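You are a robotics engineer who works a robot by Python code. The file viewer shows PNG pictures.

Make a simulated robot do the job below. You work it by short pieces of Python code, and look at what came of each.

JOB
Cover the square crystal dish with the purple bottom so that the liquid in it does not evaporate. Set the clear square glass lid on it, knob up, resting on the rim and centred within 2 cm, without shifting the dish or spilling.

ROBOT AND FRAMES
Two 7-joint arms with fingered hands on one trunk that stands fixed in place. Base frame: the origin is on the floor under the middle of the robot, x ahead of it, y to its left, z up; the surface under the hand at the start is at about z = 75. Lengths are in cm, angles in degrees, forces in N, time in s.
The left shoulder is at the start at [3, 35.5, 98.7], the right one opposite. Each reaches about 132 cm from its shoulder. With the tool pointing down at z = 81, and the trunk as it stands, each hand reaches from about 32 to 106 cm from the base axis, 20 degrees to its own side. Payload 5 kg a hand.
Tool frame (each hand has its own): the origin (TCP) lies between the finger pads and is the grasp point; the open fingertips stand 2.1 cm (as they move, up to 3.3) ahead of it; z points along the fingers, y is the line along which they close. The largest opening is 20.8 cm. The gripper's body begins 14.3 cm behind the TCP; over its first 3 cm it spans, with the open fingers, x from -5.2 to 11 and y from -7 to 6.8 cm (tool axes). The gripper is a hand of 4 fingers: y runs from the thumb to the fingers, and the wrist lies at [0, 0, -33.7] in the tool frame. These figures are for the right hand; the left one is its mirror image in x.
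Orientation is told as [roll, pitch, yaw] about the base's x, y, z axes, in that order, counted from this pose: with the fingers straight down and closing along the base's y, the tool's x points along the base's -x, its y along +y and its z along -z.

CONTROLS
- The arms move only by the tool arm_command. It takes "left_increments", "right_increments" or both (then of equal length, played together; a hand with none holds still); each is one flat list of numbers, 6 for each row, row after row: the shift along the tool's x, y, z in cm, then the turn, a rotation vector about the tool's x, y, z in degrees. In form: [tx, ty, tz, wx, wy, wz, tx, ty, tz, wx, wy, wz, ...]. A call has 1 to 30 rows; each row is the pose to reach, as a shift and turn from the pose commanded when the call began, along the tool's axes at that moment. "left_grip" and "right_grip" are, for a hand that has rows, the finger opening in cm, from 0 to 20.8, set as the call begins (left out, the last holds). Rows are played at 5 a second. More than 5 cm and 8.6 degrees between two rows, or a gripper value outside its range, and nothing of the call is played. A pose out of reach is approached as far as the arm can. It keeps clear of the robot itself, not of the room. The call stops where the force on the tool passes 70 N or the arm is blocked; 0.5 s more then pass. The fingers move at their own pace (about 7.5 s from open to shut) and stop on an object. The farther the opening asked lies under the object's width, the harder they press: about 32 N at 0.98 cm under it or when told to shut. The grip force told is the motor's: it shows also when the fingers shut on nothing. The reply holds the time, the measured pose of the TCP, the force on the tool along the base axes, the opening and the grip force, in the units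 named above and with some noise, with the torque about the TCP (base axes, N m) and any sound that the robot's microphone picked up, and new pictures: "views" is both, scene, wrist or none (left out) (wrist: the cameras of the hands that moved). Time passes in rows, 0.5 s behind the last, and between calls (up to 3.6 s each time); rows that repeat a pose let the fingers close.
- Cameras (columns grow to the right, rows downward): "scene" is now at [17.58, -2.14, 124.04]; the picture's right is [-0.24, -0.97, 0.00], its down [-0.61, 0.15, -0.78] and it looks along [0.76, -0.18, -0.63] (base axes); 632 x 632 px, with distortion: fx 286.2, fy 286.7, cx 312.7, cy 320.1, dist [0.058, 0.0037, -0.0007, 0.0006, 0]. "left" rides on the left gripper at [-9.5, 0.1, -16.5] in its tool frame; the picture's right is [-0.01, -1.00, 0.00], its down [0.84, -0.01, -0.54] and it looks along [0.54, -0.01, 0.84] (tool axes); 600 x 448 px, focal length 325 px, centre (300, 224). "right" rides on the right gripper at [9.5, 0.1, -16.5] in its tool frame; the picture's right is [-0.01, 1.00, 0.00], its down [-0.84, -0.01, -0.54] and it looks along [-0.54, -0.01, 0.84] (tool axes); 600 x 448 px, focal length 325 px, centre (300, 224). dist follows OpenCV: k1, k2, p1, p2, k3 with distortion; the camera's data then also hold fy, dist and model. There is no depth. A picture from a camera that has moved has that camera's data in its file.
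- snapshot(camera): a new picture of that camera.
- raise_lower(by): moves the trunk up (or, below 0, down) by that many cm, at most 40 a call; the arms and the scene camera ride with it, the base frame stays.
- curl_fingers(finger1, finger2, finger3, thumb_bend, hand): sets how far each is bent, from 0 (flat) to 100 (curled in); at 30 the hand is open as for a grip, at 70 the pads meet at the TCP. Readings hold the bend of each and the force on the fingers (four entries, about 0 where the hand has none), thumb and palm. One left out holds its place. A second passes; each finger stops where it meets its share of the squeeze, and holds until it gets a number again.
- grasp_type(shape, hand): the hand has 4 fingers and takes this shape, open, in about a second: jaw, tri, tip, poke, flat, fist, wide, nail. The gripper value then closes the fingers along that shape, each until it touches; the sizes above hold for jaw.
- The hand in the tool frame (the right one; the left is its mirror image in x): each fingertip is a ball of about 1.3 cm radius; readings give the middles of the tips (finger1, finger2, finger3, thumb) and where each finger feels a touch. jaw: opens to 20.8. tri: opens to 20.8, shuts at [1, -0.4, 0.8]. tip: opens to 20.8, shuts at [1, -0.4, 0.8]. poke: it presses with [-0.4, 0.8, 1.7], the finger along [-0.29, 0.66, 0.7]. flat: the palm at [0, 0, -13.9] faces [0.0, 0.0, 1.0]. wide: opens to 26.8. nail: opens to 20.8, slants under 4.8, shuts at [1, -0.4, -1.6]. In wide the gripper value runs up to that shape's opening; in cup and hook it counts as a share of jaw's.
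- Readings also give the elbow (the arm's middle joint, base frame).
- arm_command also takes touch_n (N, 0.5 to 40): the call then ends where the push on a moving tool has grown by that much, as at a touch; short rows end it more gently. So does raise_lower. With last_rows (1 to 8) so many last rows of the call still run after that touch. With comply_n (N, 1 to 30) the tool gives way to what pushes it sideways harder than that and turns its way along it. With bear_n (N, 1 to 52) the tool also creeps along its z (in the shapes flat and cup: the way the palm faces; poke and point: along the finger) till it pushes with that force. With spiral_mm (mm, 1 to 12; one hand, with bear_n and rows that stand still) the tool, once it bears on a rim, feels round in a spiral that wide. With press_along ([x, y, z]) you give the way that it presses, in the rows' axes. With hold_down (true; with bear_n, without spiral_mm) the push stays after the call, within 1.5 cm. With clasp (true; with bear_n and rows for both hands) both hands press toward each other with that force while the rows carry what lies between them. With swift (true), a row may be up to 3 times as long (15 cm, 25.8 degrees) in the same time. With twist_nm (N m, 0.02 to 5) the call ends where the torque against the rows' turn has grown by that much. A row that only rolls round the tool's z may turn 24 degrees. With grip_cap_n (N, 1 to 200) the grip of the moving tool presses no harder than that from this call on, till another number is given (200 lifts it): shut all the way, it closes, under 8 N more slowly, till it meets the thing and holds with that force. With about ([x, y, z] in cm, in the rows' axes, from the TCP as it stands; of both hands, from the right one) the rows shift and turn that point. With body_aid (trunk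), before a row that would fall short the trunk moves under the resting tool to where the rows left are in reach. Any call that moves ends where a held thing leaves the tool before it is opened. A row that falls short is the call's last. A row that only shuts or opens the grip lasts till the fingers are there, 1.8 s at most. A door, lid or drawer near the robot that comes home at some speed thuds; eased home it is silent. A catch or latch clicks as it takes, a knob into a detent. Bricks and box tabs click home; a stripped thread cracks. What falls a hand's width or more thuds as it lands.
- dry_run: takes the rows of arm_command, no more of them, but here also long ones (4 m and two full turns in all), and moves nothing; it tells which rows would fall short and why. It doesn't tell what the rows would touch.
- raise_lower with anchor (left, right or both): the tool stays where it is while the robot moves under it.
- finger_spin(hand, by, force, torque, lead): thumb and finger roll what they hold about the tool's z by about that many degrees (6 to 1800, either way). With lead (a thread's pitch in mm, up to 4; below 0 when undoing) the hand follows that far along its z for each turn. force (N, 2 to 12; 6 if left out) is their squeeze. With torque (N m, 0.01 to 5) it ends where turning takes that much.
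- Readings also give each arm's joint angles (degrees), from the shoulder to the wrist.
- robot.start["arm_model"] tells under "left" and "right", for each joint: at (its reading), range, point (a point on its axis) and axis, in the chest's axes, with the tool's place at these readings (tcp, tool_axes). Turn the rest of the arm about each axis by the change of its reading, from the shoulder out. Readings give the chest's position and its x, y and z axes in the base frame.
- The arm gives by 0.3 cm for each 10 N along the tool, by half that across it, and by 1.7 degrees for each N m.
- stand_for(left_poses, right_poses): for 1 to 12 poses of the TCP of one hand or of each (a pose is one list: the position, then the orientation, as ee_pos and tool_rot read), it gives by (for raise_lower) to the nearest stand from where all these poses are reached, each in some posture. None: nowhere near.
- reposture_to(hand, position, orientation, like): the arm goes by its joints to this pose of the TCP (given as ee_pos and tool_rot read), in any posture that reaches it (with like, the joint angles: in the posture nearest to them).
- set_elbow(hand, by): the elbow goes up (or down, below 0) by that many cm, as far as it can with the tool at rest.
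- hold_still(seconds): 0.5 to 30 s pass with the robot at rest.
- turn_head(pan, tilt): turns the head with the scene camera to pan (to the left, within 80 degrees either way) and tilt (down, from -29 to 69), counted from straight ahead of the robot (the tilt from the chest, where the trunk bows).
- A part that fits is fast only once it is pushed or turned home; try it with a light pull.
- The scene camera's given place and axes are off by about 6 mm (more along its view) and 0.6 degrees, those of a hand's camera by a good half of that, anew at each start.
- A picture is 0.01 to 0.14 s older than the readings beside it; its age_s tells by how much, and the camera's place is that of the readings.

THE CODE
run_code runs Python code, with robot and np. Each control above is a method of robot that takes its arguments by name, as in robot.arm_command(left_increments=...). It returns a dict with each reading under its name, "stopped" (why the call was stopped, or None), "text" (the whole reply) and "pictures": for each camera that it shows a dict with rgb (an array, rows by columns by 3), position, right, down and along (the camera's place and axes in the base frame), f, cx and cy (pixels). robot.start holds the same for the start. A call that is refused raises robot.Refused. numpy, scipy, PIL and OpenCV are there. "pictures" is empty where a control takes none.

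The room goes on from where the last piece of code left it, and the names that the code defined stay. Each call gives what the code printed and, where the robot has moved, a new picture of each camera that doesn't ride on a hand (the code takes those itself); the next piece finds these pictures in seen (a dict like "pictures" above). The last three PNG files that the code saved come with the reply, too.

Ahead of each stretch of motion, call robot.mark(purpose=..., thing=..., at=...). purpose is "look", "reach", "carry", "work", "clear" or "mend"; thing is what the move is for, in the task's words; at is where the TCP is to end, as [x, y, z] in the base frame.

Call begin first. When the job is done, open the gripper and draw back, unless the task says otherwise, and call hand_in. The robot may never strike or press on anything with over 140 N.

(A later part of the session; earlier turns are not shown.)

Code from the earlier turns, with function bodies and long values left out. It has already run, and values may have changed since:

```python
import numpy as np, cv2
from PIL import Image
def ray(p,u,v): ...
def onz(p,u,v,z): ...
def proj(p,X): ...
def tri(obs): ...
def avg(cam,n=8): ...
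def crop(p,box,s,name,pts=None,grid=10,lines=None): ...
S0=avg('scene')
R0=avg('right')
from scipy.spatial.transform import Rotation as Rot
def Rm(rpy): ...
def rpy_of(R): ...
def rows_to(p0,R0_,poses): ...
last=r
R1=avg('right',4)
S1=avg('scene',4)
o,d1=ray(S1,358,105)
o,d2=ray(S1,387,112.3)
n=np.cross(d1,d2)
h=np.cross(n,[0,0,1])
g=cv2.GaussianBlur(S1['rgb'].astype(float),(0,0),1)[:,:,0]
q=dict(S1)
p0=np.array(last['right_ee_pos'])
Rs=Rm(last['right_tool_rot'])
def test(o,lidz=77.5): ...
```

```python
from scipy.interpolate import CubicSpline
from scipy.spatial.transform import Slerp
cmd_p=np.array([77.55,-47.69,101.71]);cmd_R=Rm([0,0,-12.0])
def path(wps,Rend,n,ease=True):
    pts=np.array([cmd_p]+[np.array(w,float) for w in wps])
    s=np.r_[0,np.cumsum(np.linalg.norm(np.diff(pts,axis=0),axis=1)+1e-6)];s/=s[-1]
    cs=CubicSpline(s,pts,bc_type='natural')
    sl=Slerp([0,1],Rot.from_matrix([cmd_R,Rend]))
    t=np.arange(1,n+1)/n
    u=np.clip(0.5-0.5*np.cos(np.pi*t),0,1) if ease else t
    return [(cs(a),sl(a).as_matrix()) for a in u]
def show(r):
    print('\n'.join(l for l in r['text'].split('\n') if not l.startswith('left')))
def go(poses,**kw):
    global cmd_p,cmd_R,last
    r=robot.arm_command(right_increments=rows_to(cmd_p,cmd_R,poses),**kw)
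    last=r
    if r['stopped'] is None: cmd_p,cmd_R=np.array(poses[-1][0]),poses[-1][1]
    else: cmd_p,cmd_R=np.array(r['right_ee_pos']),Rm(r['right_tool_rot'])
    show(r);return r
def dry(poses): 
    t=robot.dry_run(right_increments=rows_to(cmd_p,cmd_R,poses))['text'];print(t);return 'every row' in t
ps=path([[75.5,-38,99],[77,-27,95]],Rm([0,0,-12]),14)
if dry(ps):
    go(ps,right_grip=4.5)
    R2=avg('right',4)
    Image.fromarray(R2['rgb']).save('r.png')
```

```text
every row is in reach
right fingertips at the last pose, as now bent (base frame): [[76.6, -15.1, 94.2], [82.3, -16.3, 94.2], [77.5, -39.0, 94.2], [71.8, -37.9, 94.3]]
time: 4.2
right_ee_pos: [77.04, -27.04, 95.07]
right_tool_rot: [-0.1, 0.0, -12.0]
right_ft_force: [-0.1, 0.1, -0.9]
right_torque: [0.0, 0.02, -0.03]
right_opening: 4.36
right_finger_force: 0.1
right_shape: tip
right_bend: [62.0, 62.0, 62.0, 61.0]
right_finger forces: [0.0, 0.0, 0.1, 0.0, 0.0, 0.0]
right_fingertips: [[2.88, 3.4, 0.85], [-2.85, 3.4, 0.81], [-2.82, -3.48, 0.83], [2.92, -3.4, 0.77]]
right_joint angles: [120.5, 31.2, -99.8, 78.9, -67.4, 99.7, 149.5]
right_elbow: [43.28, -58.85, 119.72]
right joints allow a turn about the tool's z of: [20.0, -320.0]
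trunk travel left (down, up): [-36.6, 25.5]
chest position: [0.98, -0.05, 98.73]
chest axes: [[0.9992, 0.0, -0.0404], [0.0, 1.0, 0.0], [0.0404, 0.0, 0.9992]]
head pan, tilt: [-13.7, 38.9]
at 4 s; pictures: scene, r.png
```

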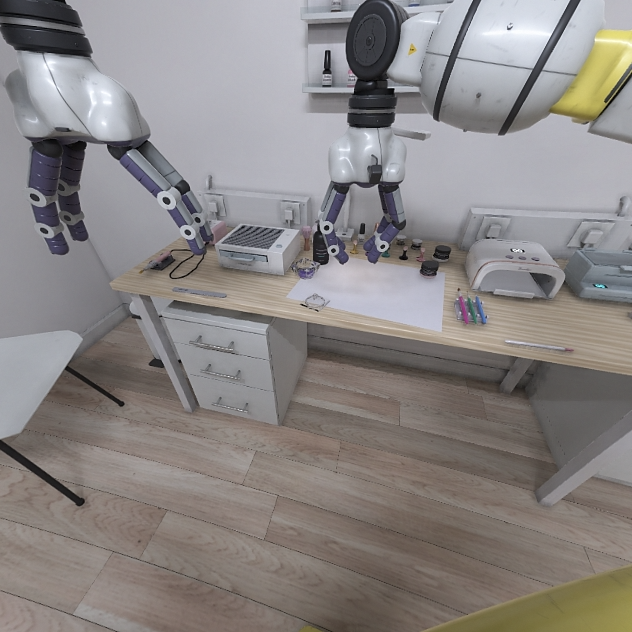

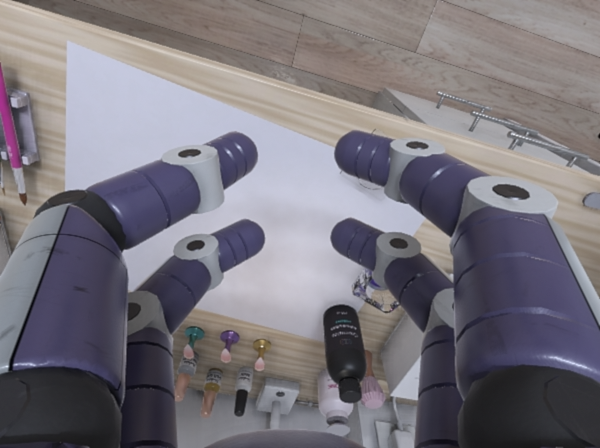

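```python
R2=avg('right',8);S2=avg('scene',8)
crop(R2,(335,250,425,330),11,'a.png',grid=10)
crop(R2,(290,240,450,420),6,'b.png',grid=10)
crop(S2,(300,0,632,280),3,'c.png',grid=20)
```

```text
at 4 s; pictures: a.png, b.png, c.png
```

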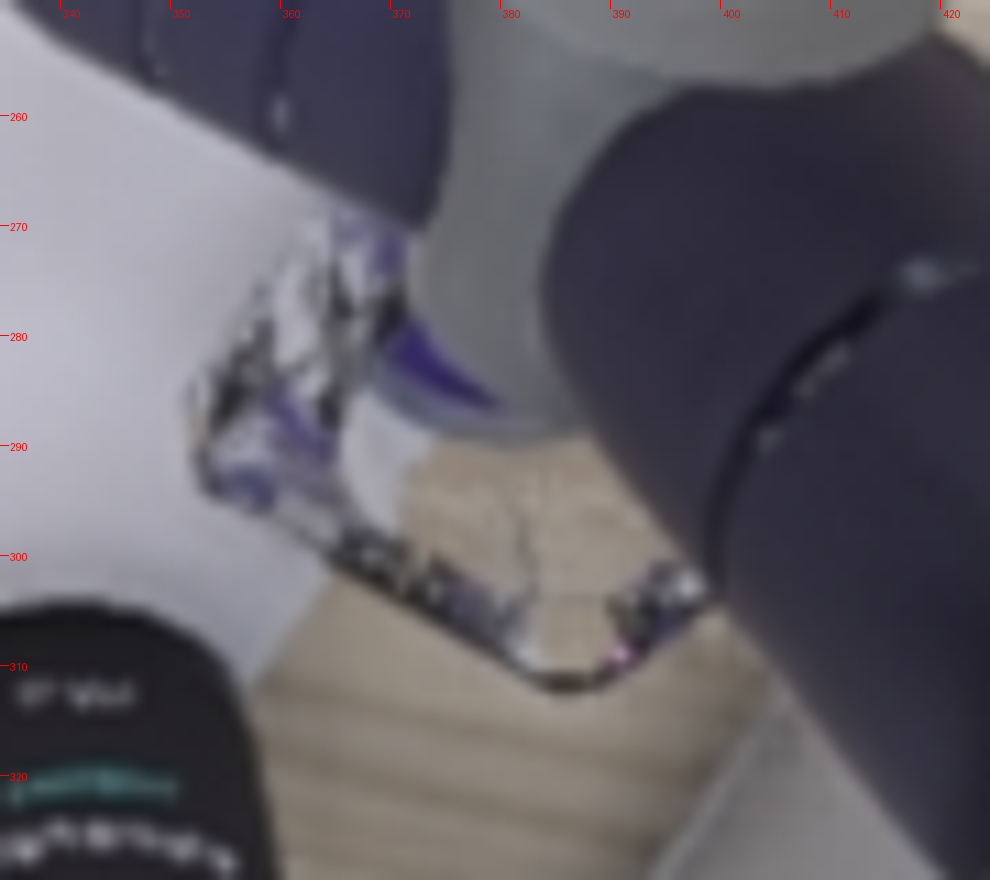

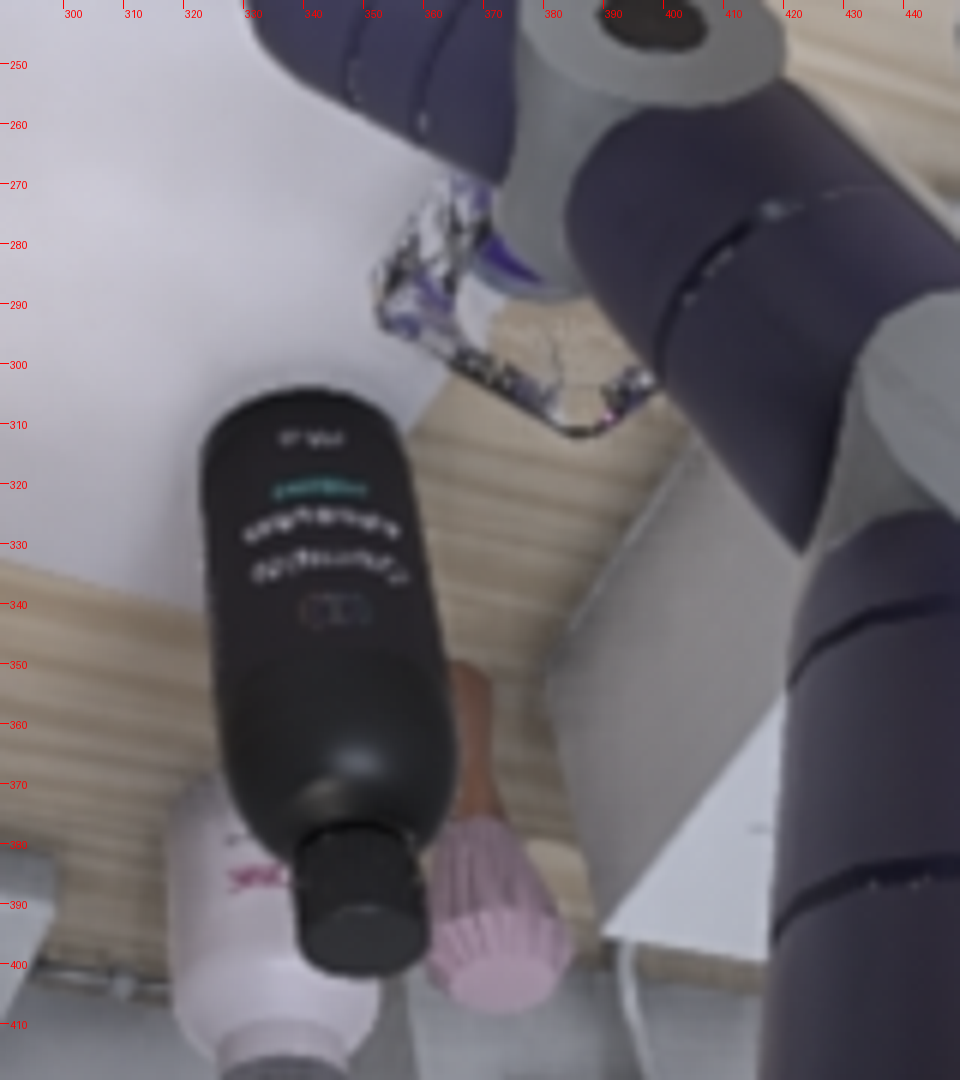

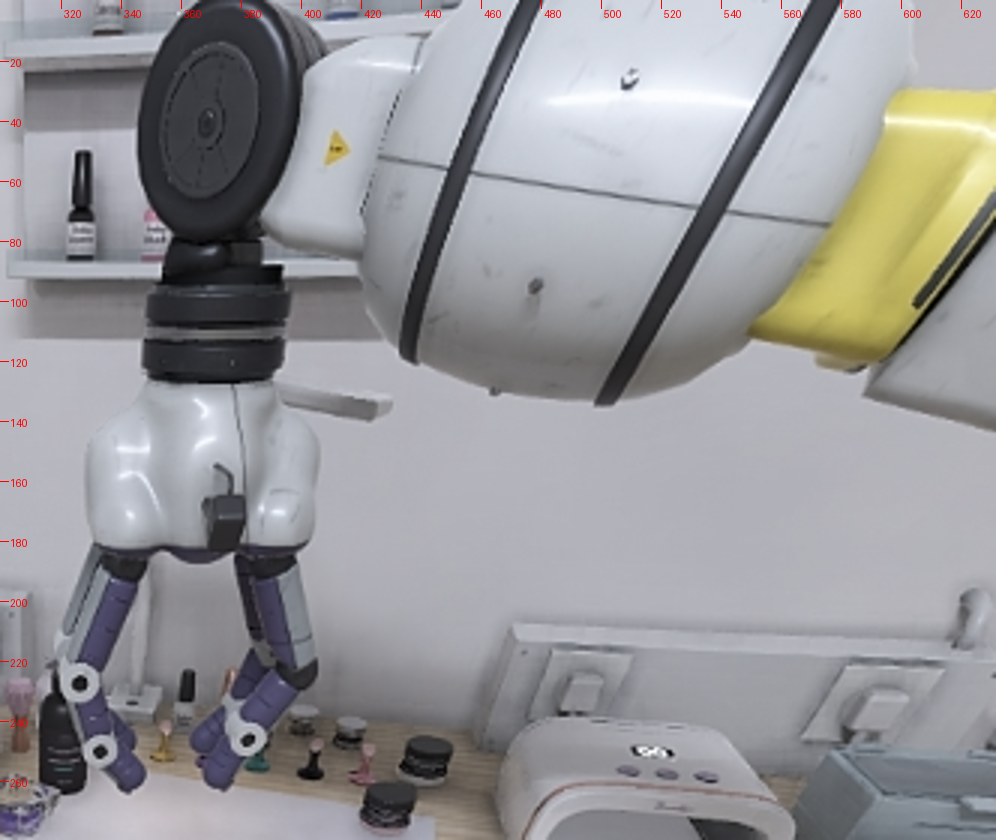

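```python
print('dish right corner',tri([(S0,319.7,262.5),(R2,352.5,293.5)]))
print('dish far corner',tri([(S0,304,257.6),(R2,386.5,312.3)]))
print('bottle top',tri([(S0,321,224.5),(R2,350,396.5)]))
print('box far top',tri([(S0,299.5,229.5),(R2,390,395)]))
print('box far foot',tri([(S0,300.5,250.5),(R2,380,350)]))
for z in (78.5,79,79.5):
    a,b,c,d=[onz(R2,*q,z) for q in [(355,295.3),(382,311.3),(391,310.8),(399.5,304.5)]]
    print(z,a,b,c,d,np.degrees(np.arctan2(*(b-a)[1::-1])),np.degrees(np.arctan2(*(d-c)[1::-1])))
# forearm radius profile
W=np.array(last['right_ee_pos'])+[0,0,33.7];E=np.array(last['right_elbow']);ax=(E-W)/np.linalg.norm(E-W)
for q in [(400,84),(421,95),(436,119),(465,130),(502,135),(530,128),(550,113),(580,119),(588,131),(631,143)]:
    o,d=ray(S2,*q);n=np.cross(d,ax);n/=np.linalg.norm(n)
    t=np.linalg.lstsq(np.stack([d,-ax],1),W-o,rcond=None)[0]
    print(q,'s',round(t[1],1),'r',round(abs((W-o)@n),1))
for z in (113,114,115):
    print(z,onz(S2,347,123.5,z),onz(S2,424,140,z),onz(S2,430,136,z))
crop(S2,(390,115,450,155),14,'a.png',grid=5)
```

```text
dish right corner (array([100.88, -24.87,  78.95]), [np.float64(0.0052312977933138), np.float64(0.005231297793322252)])
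dish far corner (array([105.75, -20.58,  78.86]), [np.float64(0.006144942811963523), np.float64(0.006144942811970746)])
bottle top (array([110.28, -27.67,  87.9 ]), [np.float64(0.041432757123144426), np.float64(0.041432757123147056)])
box far top (array([119.83, -22.07,  83.07]), [np.float64(0.032101611054765194), np.float64(0.032101611054765944)])
box far foot (array([119.38, -22.05,  75.1 ]), [np.float64(0.09010132386053084), np.float64(0.09010132386052759)])
78.5 [101.75 -24.58  78.5 ] [105.83 -21.15  78.5 ] [106.01 -19.86  78.5 ] [104.97 -18.58  78.5 ] 40.055073331454984 128.84199323260918
79 [101.24 -24.58  79.  ] [105.25 -21.21  79.  ] [105.43 -19.94  79.  ] [104.41 -18.67  79.  ] 40.0550733314549 128.84199323260887
79.5 [100.73 -24.58  79.5 ] [104.68 -21.26  79.5 ] [104.86 -20.01  79.5 ] [103.85 -18.76  79.5 ] 40.055073331455056 128.84199323260893
(400, 84) s 5.7 r 4.5
(421, 95) s 9.7 r 5.0
(436, 119) s 13.4 r 7.2
(465, 130) s 18.2 r 7.6
(502, 135) s 23.3 r 7.0
(530, 128) s 26.1 r 5.6
(550, 113) s 27.3 r 3.8
(580, 119) s 30.7 r 3.8
(588, 131) s 32.4 r 4.7
(631, 143) s 37.1 r 5.0
113 [131.73 -42.03 113.  ] [ 91.49 -47.77 113.  ] [ 96.6  -52.37 113.  ]
114 [121.37 -38.41 114.  ] [ 84.78 -43.63 114.  ] [ 89.43 -47.81 114.  ]
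115 [111.01 -34.79 115.  ] [ 78.07 -39.49 115.  ] [ 82.26 -43.26 115.  ]
at 4 s; pictures: a.png
```

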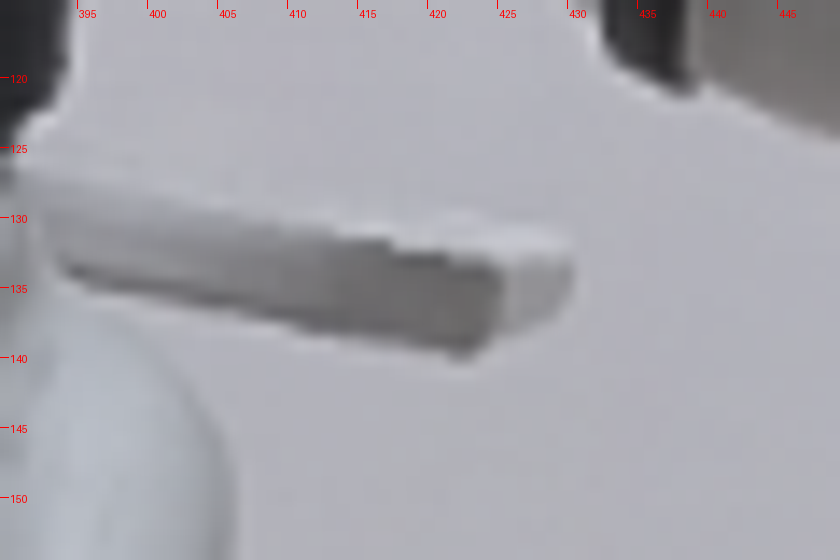

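```python
PIN=np.array([-2.87,0,0.82])
def tcp_for(pin,R): return np.array(pin,float)-R@PIN
def path(wps,Rend,n,ramp=0.25):
    pts=np.array([cmd_p]+[np.array(w,float) for w in wps])
    s=np.r_[0,np.cumsum(np.linalg.norm(np.diff(pts,axis=0),axis=1)+1e-6)];s/=s[-1]
    cs=CubicSpline(s,pts,bc_type='natural')
    sl=Slerp([0,1],Rot.from_matrix([cmd_R,Rend]))
    t=(np.arange(n)+.5)/n
    v=np.minimum(1,np.minimum(t,1-t)/ramp);u=np.clip(np.cumsum(v)/v.sum(),0,1)
    return [(cs(a),sl(a).as_matrix()) for a in u]
Rg=Rm([0,27,133.2])
pre=tcp_for([84.85,-19.1,82.5],Rg);print(pre)
robot.mark(purpose="reach",thing="knob of the clear square glass lid",at=[float(x) for x in tcp_for([84.85,-19.1,77.5],Rg)])
ps=path([pre],Rg,24,0.22)
Rd=Rm([0,27,129.5])
ok=dry(ps+[(tcp_for([84.85,-19.1,77.3],Rg),Rg),(tcp_for([86,-19.1,84],Rg),Rg),(tcp_for([101.2,-20.2,84],Rd),Rd),(tcp_for([102,-20.5,81.2],Rd),Rd)])
if ok:
    go(ps,right_grip=3.4)
    R3=avg('right',8);S3=avg('scene',6)
    Image.fromarray(R3['rgb']).save('r.png')
    crop(R3,(220,150,380,300),6,'a.png')
```

```text
[ 86.35 -20.69  84.53]
every row is in reach
right fingertips at the last pose, as now bent (base frame): [[102.7, -26.6, 83.9], [99.4, -22.6, 81.3], [104.7, -18.2, 81.3], [108.0, -22.2, 83.9]]
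time: 9.3
right_ee_pos: [86.44, -20.73, 84.58]
right_tool_rot: [0.3, 27.1, 133.2]
right_ft_force: [-0.2, 0.2, -0.6]
right_torque: [-0.02, -0.01, -0.02]
right_opening: 3.42
right_finger_force: 0.1
right_shape: tip
right_bend: [63.0, 64.0, 64.0, 63.0]
right_finger forces: [0.0, 0.0, 0.0, 0.0, 0.1, 0.1]
right_fingertips: [[2.91, 2.99, 0.84], [-2.86, 3.05, 0.8], [-2.84, -2.91, 0.78], [2.85, -2.99, 0.82]]
right_joint angles: [115.8, 18.1, -106.9, 81.5, -92.5, 92.6, 16.5]
right_elbow: [48.97, -47.67, 117.47]
right joints allow a turn about the tool's z of: [150.0, -180.0]
trunk travel left (down, up): [-36.6, 25.5]
chest position: [0.98, -0.06, 98.72]
chest axes: [[0.9992, 0.0, -0.0406], [0.0, 1.0, 0.0001], [0.0406, -0.0001, 0.9992]]
head pan, tilt: [-13.7, 38.9]
at 9 s; pictures: scene, r.png, a.png
```

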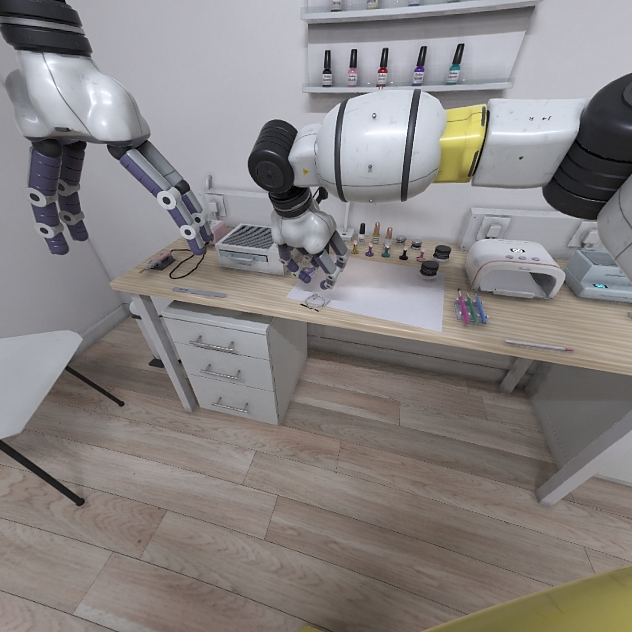

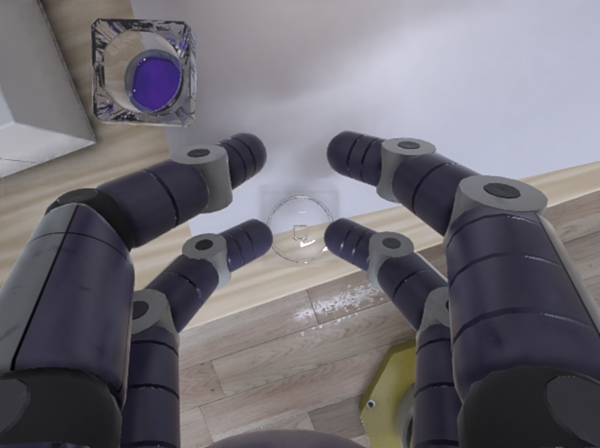

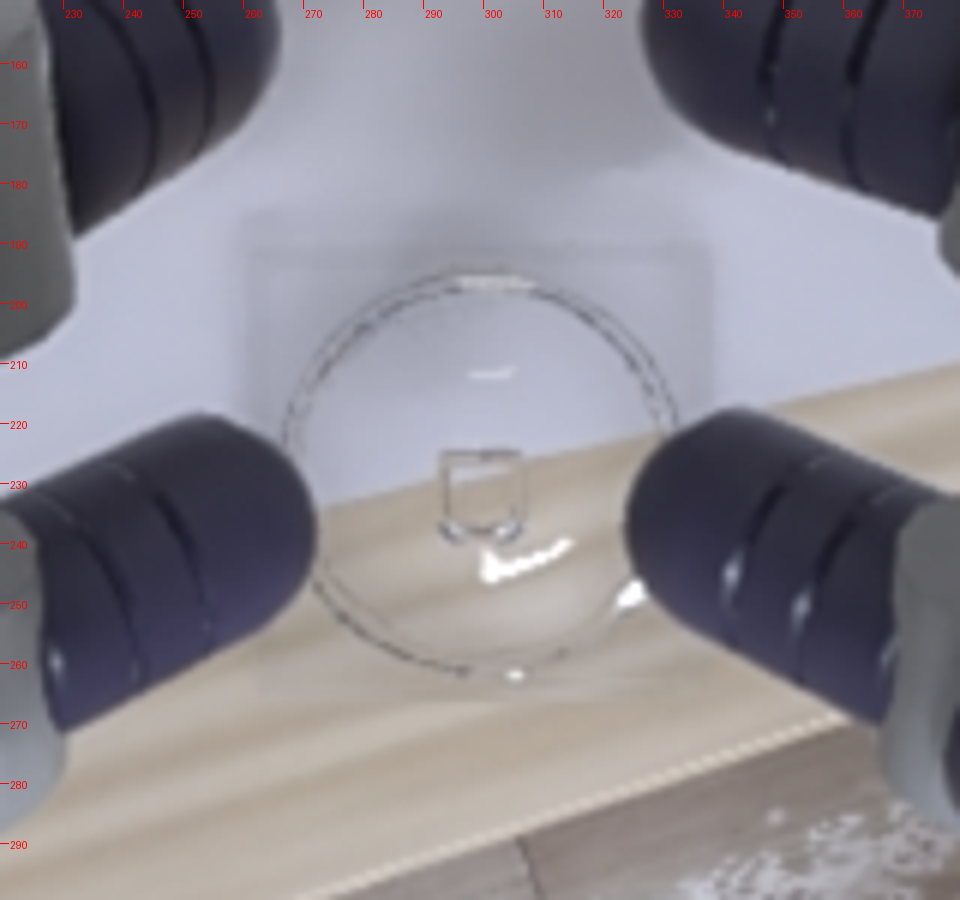

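```python
pm=np.array(last['right_ee_pos']);Rmm=Rm(last['right_tool_rot'])
tips=np.array(last['right_fingertips'])@Rmm.T+pm
print(tips,proj(R3,tips))
print('knob',tri([(S0,314.7,294.7),(R0,540,113.5),(R3,299.8,231.7)]))
print('knob top ctr',onz(R3,299.8,231.7,78),'width',np.linalg.norm(onz(R3,293,231,78)-onz(R3,306.7,231,78)))
print('dome ctr',onz(R3,299.7,228,75.3),'dia',np.linalg.norm(onz(R3,300,194,75.3)-onz(R3,300,262,75.3)))
print('plate',[onz(R3,*q,75.2) for q in [(260.5,191),(338.5,190),(262,266.5)]])
crop(R3,(230,120,370,280),6,'a.png',pts=proj(R3,tips))
crop(R3,(75,5,215,140),7,'b.png')
q=dict(R3);q['rgb']=np.clip((R3['rgb'].astype(float)-130)*3.2,0,255).astype(np.uint8)
crop(q,(250,180,350,280),10,'c.png')
```

```text
[[ 86.29 -24.94  85.17]
 [ 82.72 -21.23  82.58]
 [ 87.08 -17.16  82.58]
 [ 90.61 -20.81  85.13]] [[354.56 154.31]
 [348.8  238.76]
 [258.01 239.56]
 [248.25 156.75]]
knob (array([ 84.9 , -19.04,  77.44]), [np.float64(0.12523397783182288), np.float64(0.09336589467773586), np.float64(0.15368529314839754)])
knob top ctr [ 85.04 -18.98  78.  ] width 1.091747514613358
dome ctr [ 85.06 -18.96  75.3 ] dia 6.01833811520159
plate [array([ 89.77, -19.04,  75.2 ]), array([ 84.8, -23.7,  75.2]), array([ 85.2 , -14.13,  75.2 ])]
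at 9 s; pictures: a.png, b.png, c.png
```

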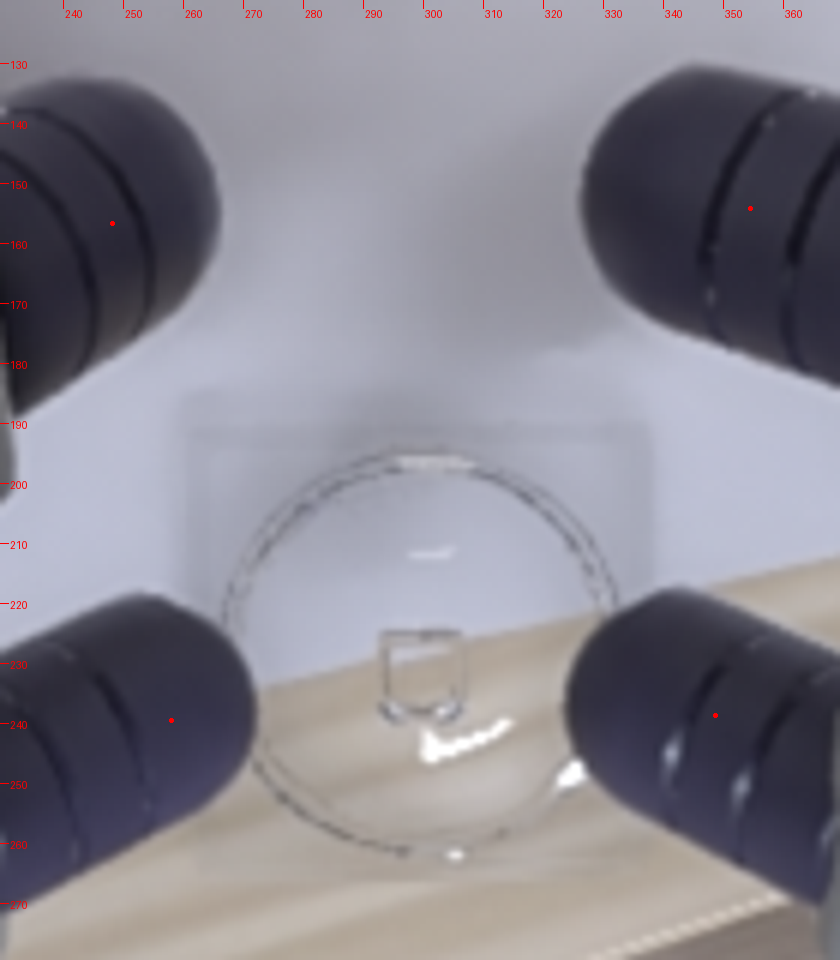

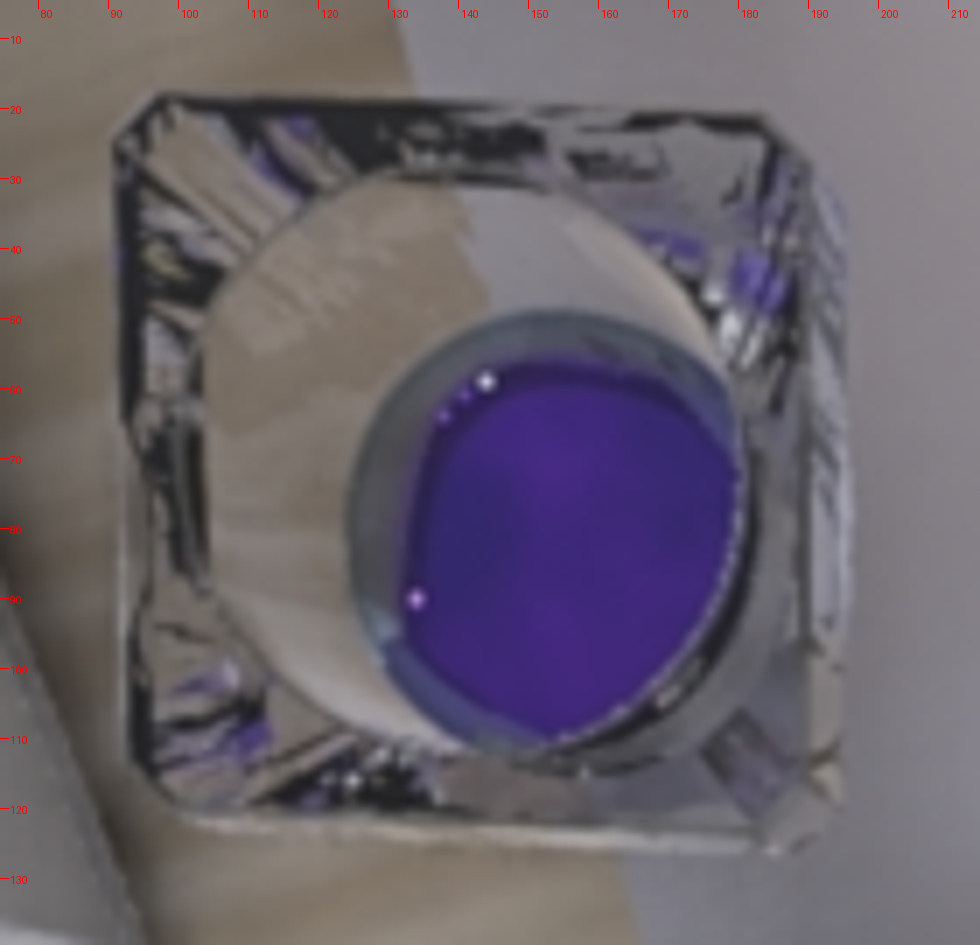

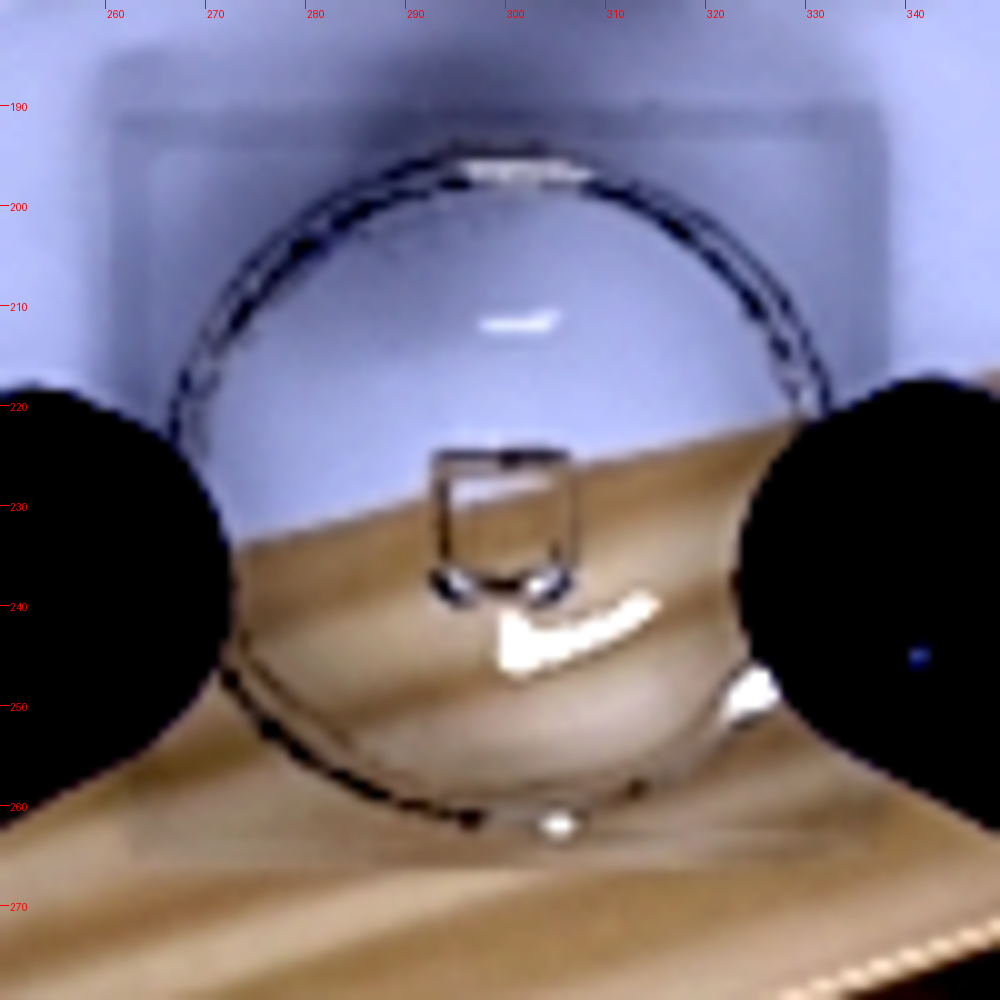

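```python
from scipy.optimize import least_squares
def adj(p,e):
    q=dict(p);M=np.stack([p['right'],p['down'],p['along']],1)
    q['position']=p['position']+M@e[:3];M2=M@Rot.from_rotvec(e[3:6],degrees=True).as_matrix()
    q['right'],q['down'],q['along']=M2.T;return q
V={'S0':S0,'R0':R0,'R2':R2,'R3':R3}
obs={
'matNL':[('S0',285.3,297),('R0',581.5,136)],
'matFR':[('S0',444.5,272.3),('R0',203,221)],
'matNR':[('S0',441.5,331.3),('R2',67,40.5)],
'lidNR':[('S0',318.3,311),('R0',535.5,69.5)],
'lidFR':[('S0',329.7,300),('R0',491,116),('R3',338.3,189.7)],
'lidNL':[('S0',299.5,303.7),('R0',567,103),('R3',262.5,266.7)],
'knob':[('S0',314.8,295.2),('R0',539.8,113.2),('R3',299.7,232)],
'bottle':[('S0',321,224.5),('R2',350,396.5)],
'boxT':[('S0',299.5,229.5),('R2',390,395)],
'dishR':[('S0',319.7,262.7),('R2',352.8,293.3),('R3',186.7,24)],
'dishF':[('S0',304,257.6),('R2',386.5,312.3),('R3',93.7,20.7)],
}
names=list(obs);X0=np.array([tri([(V[v],a,b) for v,a,b in obs[n]])[0] for n in names])
mids=np.array([[2.88,0,0.82],[-2.87,0,0.81]])@Rmm.T+pm
def res(x):
    es,eh=x[:6],x[6:12];X=x[12:].reshape(-1,3);r=[]
    W={k:adj(v,es if k[0]=='S' else eh) for k,v in V.items()}
    for n,Xi in zip(names,X):
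        for v,a,b in obs[n]: r+=list((proj(W[v],Xi)[0]-[a,b])/(0.5 if v[0]=='S' else 1.0))
    r+=list((proj(W['R3'],mids)-[[296.15,153.7],[297.8,237.5]]).ravel()/0.8)
    r+=[(X[0,2]-X[1,2])/.05,(X[0,2]-X[2,2])/.05,(X[3,2]-X[0,2]-.2)/.1,(X[4,2]-X[0,2]-.2)/.1,(X[5,2]-X[0,2]-.2)/.1,(X[9,2]-X[10,2])/.05]
    r+=list(es[:3]/0.5)+list(es[3:]/0.4)+list(eh[:3]/0.25)+list(eh[3:]/0.25)
    return np.array(r)
sol=least_squares(res,np.r_[np.zeros(12),X0.ravel()])
es,eh=sol.x[:6],sol.x[6:12];X=dict(zip(names,sol.x[12:].reshape(-1,3)))
sd=np.sqrt(np.diag(np.linalg.inv(sol.jac.T@sol.jac)))
print(es,eh,np.abs(sol.fun).max(),np.sqrt((sol.fun**2).mean()))
for i,n in enumerate(names): print(n,X[n],sd[12+3*i:15+3*i])
W={k:adj(v,es if k[0]=='S' else eh) for k,v in V.items()}
zr=X['dishR'][2]
C=np.array([onz(W['R3'],*q,zr) for q in [(90.3,17.5),(190,21),(189.8,123.7),(92.7,120.5)]])
print('dish',C,C.mean(0),[np.linalg.norm(C[i]-C[i-1]) for i in range(4)],[np.degrees(np.arctan2(*(C[i]-C[i-1])[1::-1]))%90 for i in range(4)])
def sq(c,h,yaw,z):
    a=np.radians(yaw+45+90*np.arange(5));return np.stack([c[0]+h*2**.5*np.cos(a),c[1]+h*2**.5*np.sin(a),np.full(5,z)],1)
k=X['knob']
for v,box,s,nm in [('R0',(505,85,565,140),16,'a.png'),('S0',(295,285,335,315),24,'b.png')]:
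    crop(W[v],box,s,nm,lines=[proj(W[v],sq(k,.55,43.2,k[2]+dz)) for dz in (-.45,.45)]+[proj(W[v],sq(k,3.37,43.2,X['lidFR'][2]))],grid=5)
crop(W['R0'],(505,85,565,140),16,'c.png',grid=5)
```

```text
[-0.19 -0.05  0.37  0.21  0.05 -0.19] [ 0.24  0.07 -0.05 -0.13  0.07 -0.23] 1.5292796330645047 0.5671352062983794
matNL [ 90.11 -11.26  75.14] [0.16 0.14 0.26]
matFR [ 91.93 -66.21  75.13] [0.22 0.23 0.26]
matNR [ 64.9  -47.56  75.13] [0.13 0.22 0.26]
lidNR [ 80.13 -18.88  75.38] [0.13 0.12 0.26]
lidFR [ 84.61 -23.7   75.4 ] [0.08 0.07 0.26]
lidNL [ 84.93 -14.35  75.39] [0.09 0.09 0.26]
knob [ 84.72 -19.02  77.8 ] [0.08 0.08 0.26]
bottle [109.57 -27.26  88.52] [0.93 0.18 0.52]
boxT [119.01 -21.73  83.75] [1.02 0.16 0.58]
dishR [100.99 -24.68  79.16] [0.25 0.09 0.37]
dishF [106.03 -20.36  79.15] [0.32 0.09 0.37]
dish [[106.38 -20.36  79.16]
 [100.95 -25.03  79.16]
 [ 96.27 -19.57  79.16]
 [101.71 -14.88  79.16]] [101.33 -19.96  79.16] [np.float64(7.204209142136528), np.float64(7.157324088023418), np.float64(7.189604031437011), np.float64(7.183288912965777)] [np.float64(40.43102544914368), np.float64(40.67833599295423), np.float64(40.63732683494365), np.float64(40.7943096231603)]
at 9 s; pictures: a.png, b.png, c.png
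```

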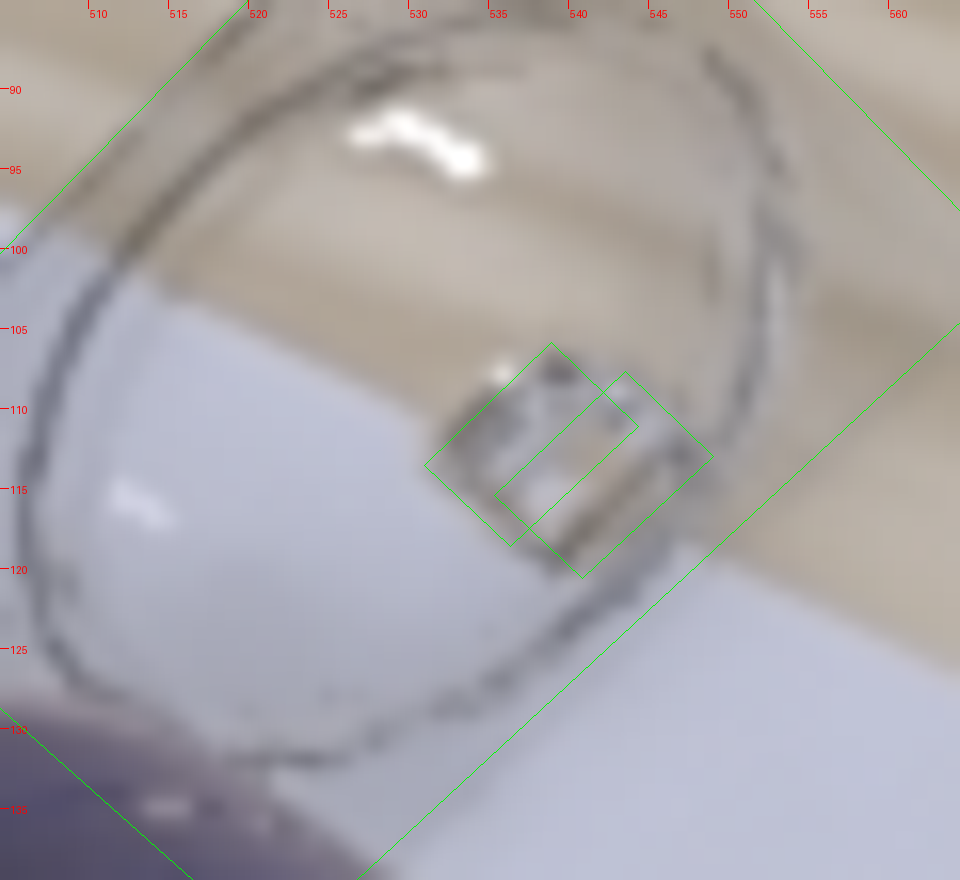

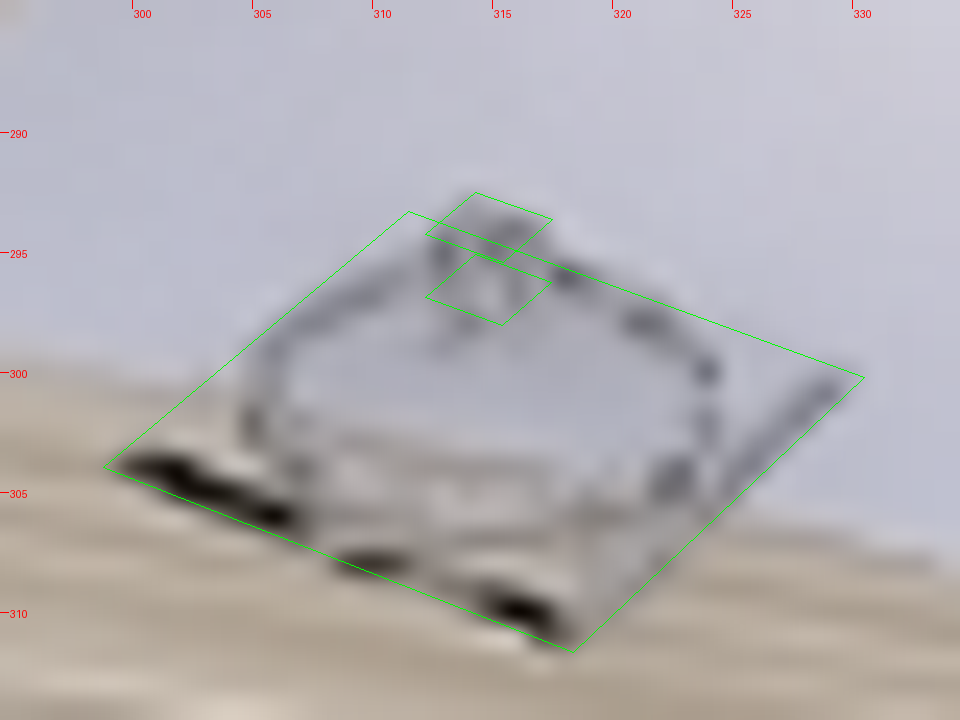

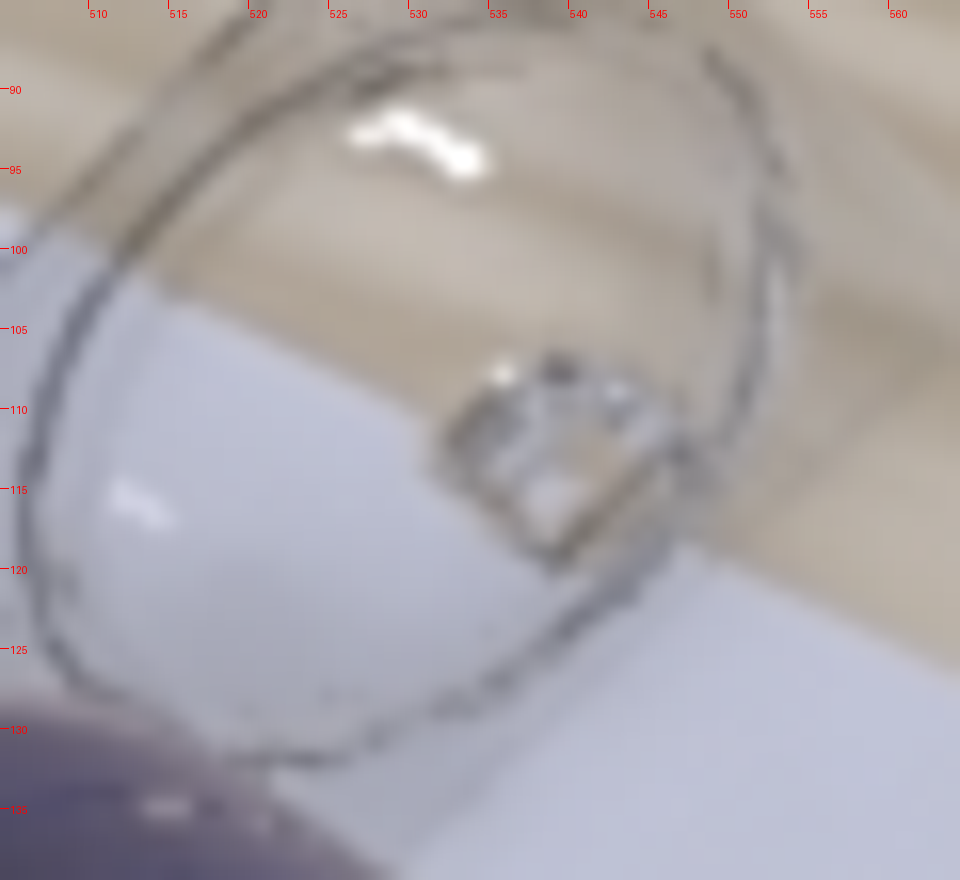

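```python
from scipy.spatial import ConvexHull
zt=75.14
def dome(h,kind,rb=2.98,z0=zt+.35):
    P_=[]
    for r in np.linspace(0,rb,40):
        if kind=='e': z=h*np.sqrt(max(0,1-r*r/rb/rb))
        else:
            Rr=(rb*rb+h*h)/2/h; z=np.sqrt(Rr*Rr-r*r)-(Rr-h)
        for a in np.linspace(0,2*np.pi,72): P_.append([k[0]+r*np.cos(a),k[1]+r*np.sin(a),z0+z])
    return np.array(P_)
def sil(p,P_):
    u=proj(p,P_);h=ConvexHull(u).vertices;return u[np.r_[h,h[0]]]
def enh(p,lo=110,g=2.3):
    q=dict(p);q['rgb']=np.clip((p['rgb'].astype(float)-lo)*g,0,255).astype(np.uint8);return q
for v,box,s,nm in [('R0',(495,78,565,140),14,'a.png'),('S0',(295,285,335,315),24,'b.png')]:
    crop(enh(W[v]),box,s,nm,lines=[sil(W[v],dome(h,'e')) for h in (0.01,1.2,1.8)],grid=5)
crop(enh(S3,90),(295,280,335,315),24,'c.png',grid=5)
```

```text
at 9 s; pictures: a.png, b.png, c.png
```

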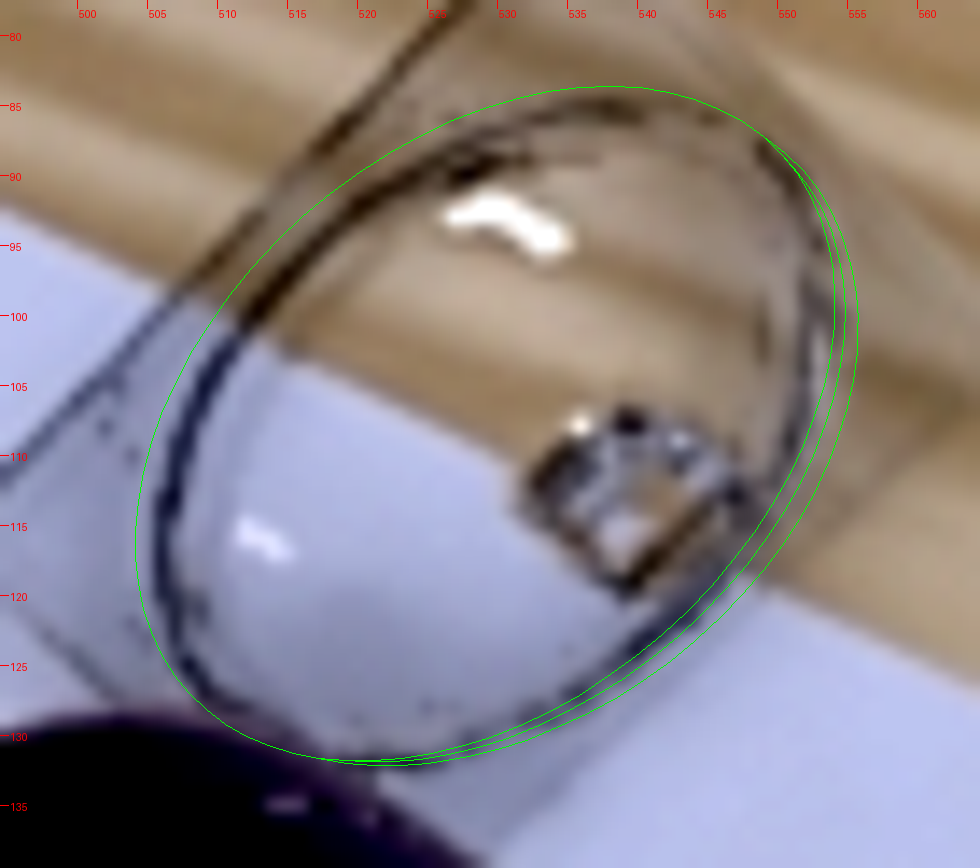

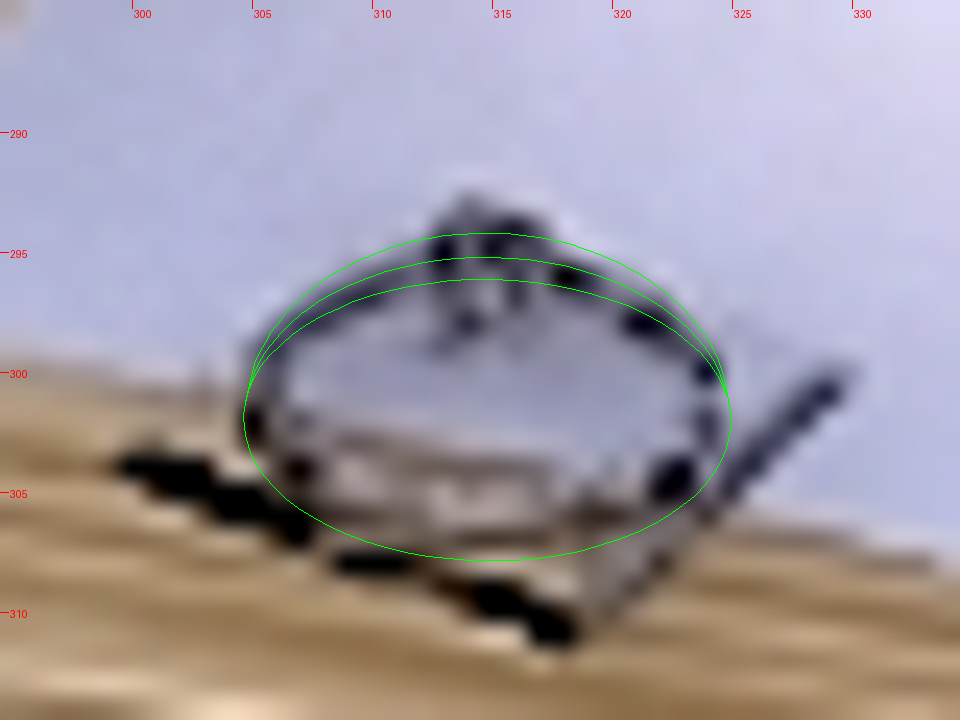

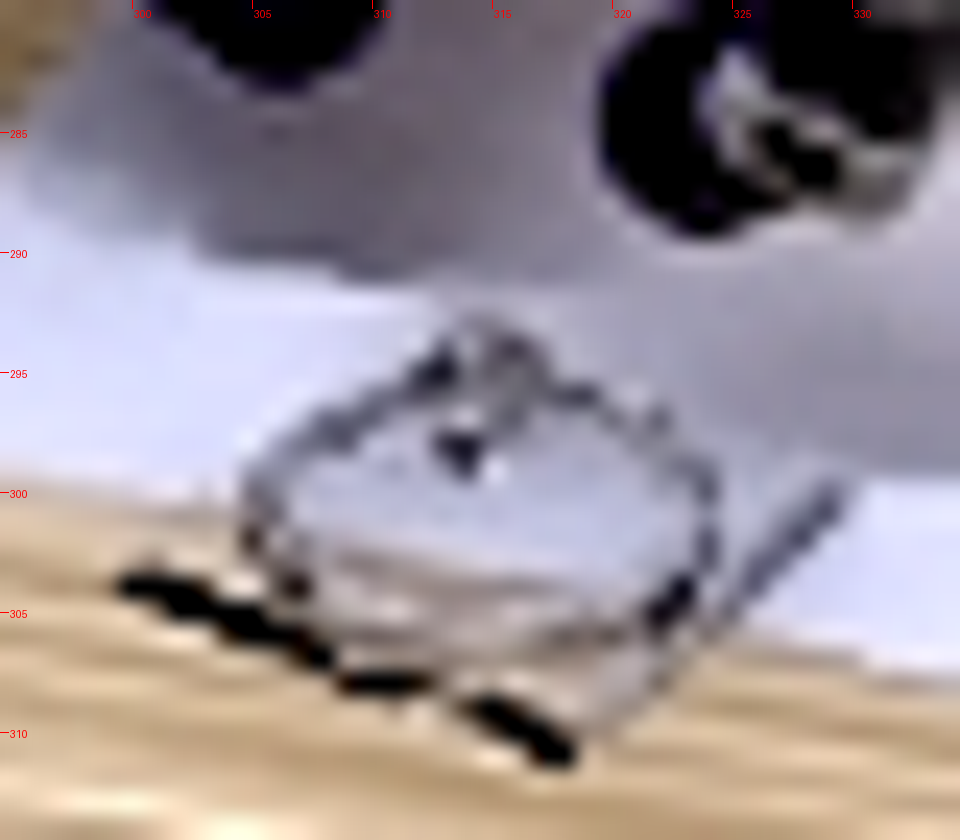

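```python
kx,ky=84.64,-18.98
pins=[[84.80,-19.07,82.2],[84.74,-19.04,81.7],[84.68,-19.0,81.2],[kx,ky,80.7],[kx,ky,80.2],[kx,ky,79.7],[kx,ky,79.25],[kx,ky,78.9],[kx,ky,78.65]]+[[kx,ky,z] for z in np.arange(78.5,77.55,-0.11)]
ps=[(tcp_for(q,Rg),Rg) for q in pins]
go(ps,right_grip=2.0,touch_n=2.0)
def pin_now(): return np.array(last['right_ee_pos'])+Rm(last['right_tool_rot'])@PIN
print('pin',pin_now())
R4=avg('right',8);S4=avg('scene',6)
crop(R4,(220,160,380,310),6,'a.png',pts=proj(adj(R4,eh),[pin_now(),k]))
crop(enh(S4,60,1.8),(280,260,350,320),14,'b.png')
```

```text
time: 12.4
right_ee_pos: [86.13, -20.54, 80.45]
right_tool_rot: [0.0, 27.0, 133.0]
right_ft_force: [-0.5, 0.3, -0.1]
right_torque: [0.04, 0.01, 0.0]
right_opening: 1.97
right_finger_force: 0.0
right_shape: tip
right_bend: [66.0, 66.0, 66.0, 66.0]
right_finger forces: [0.0, 0.1, 0.3, 0.0, 0.1, 0.1]
right_fingertips: [[2.96, 2.13, 0.73], [-2.93, 2.27, 0.88], [-2.88, -2.29, 0.77], [2.93, -2.15, 0.78]]
right_joint angles: [113.6, 18.4, -107.8, 83.4, -94.3, 90.8, 18.8]
right_elbow: [49.42, -48.52, 115.38]
right joints allow a turn about the tool's z of: [150.0, -190.0]
trunk travel left (down, up): [-36.5, 25.6]
chest position: [0.97, -0.05, 98.72]
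chest axes: [[0.9992, 0.0, -0.0404], [0.0, 1.0, 0.0], [0.0404, 0.0, 0.9992]]
head pan, tilt: [-13.7, 38.9]
stopped in row 13 (right hand): the force on the tool changed by as much as was asked; the commanded pose now lies on the row's line, as far along as the tool got
pin [ 84.64 -18.94  78.42]
at 12 s; pictures: scene, a.png, b.png
```

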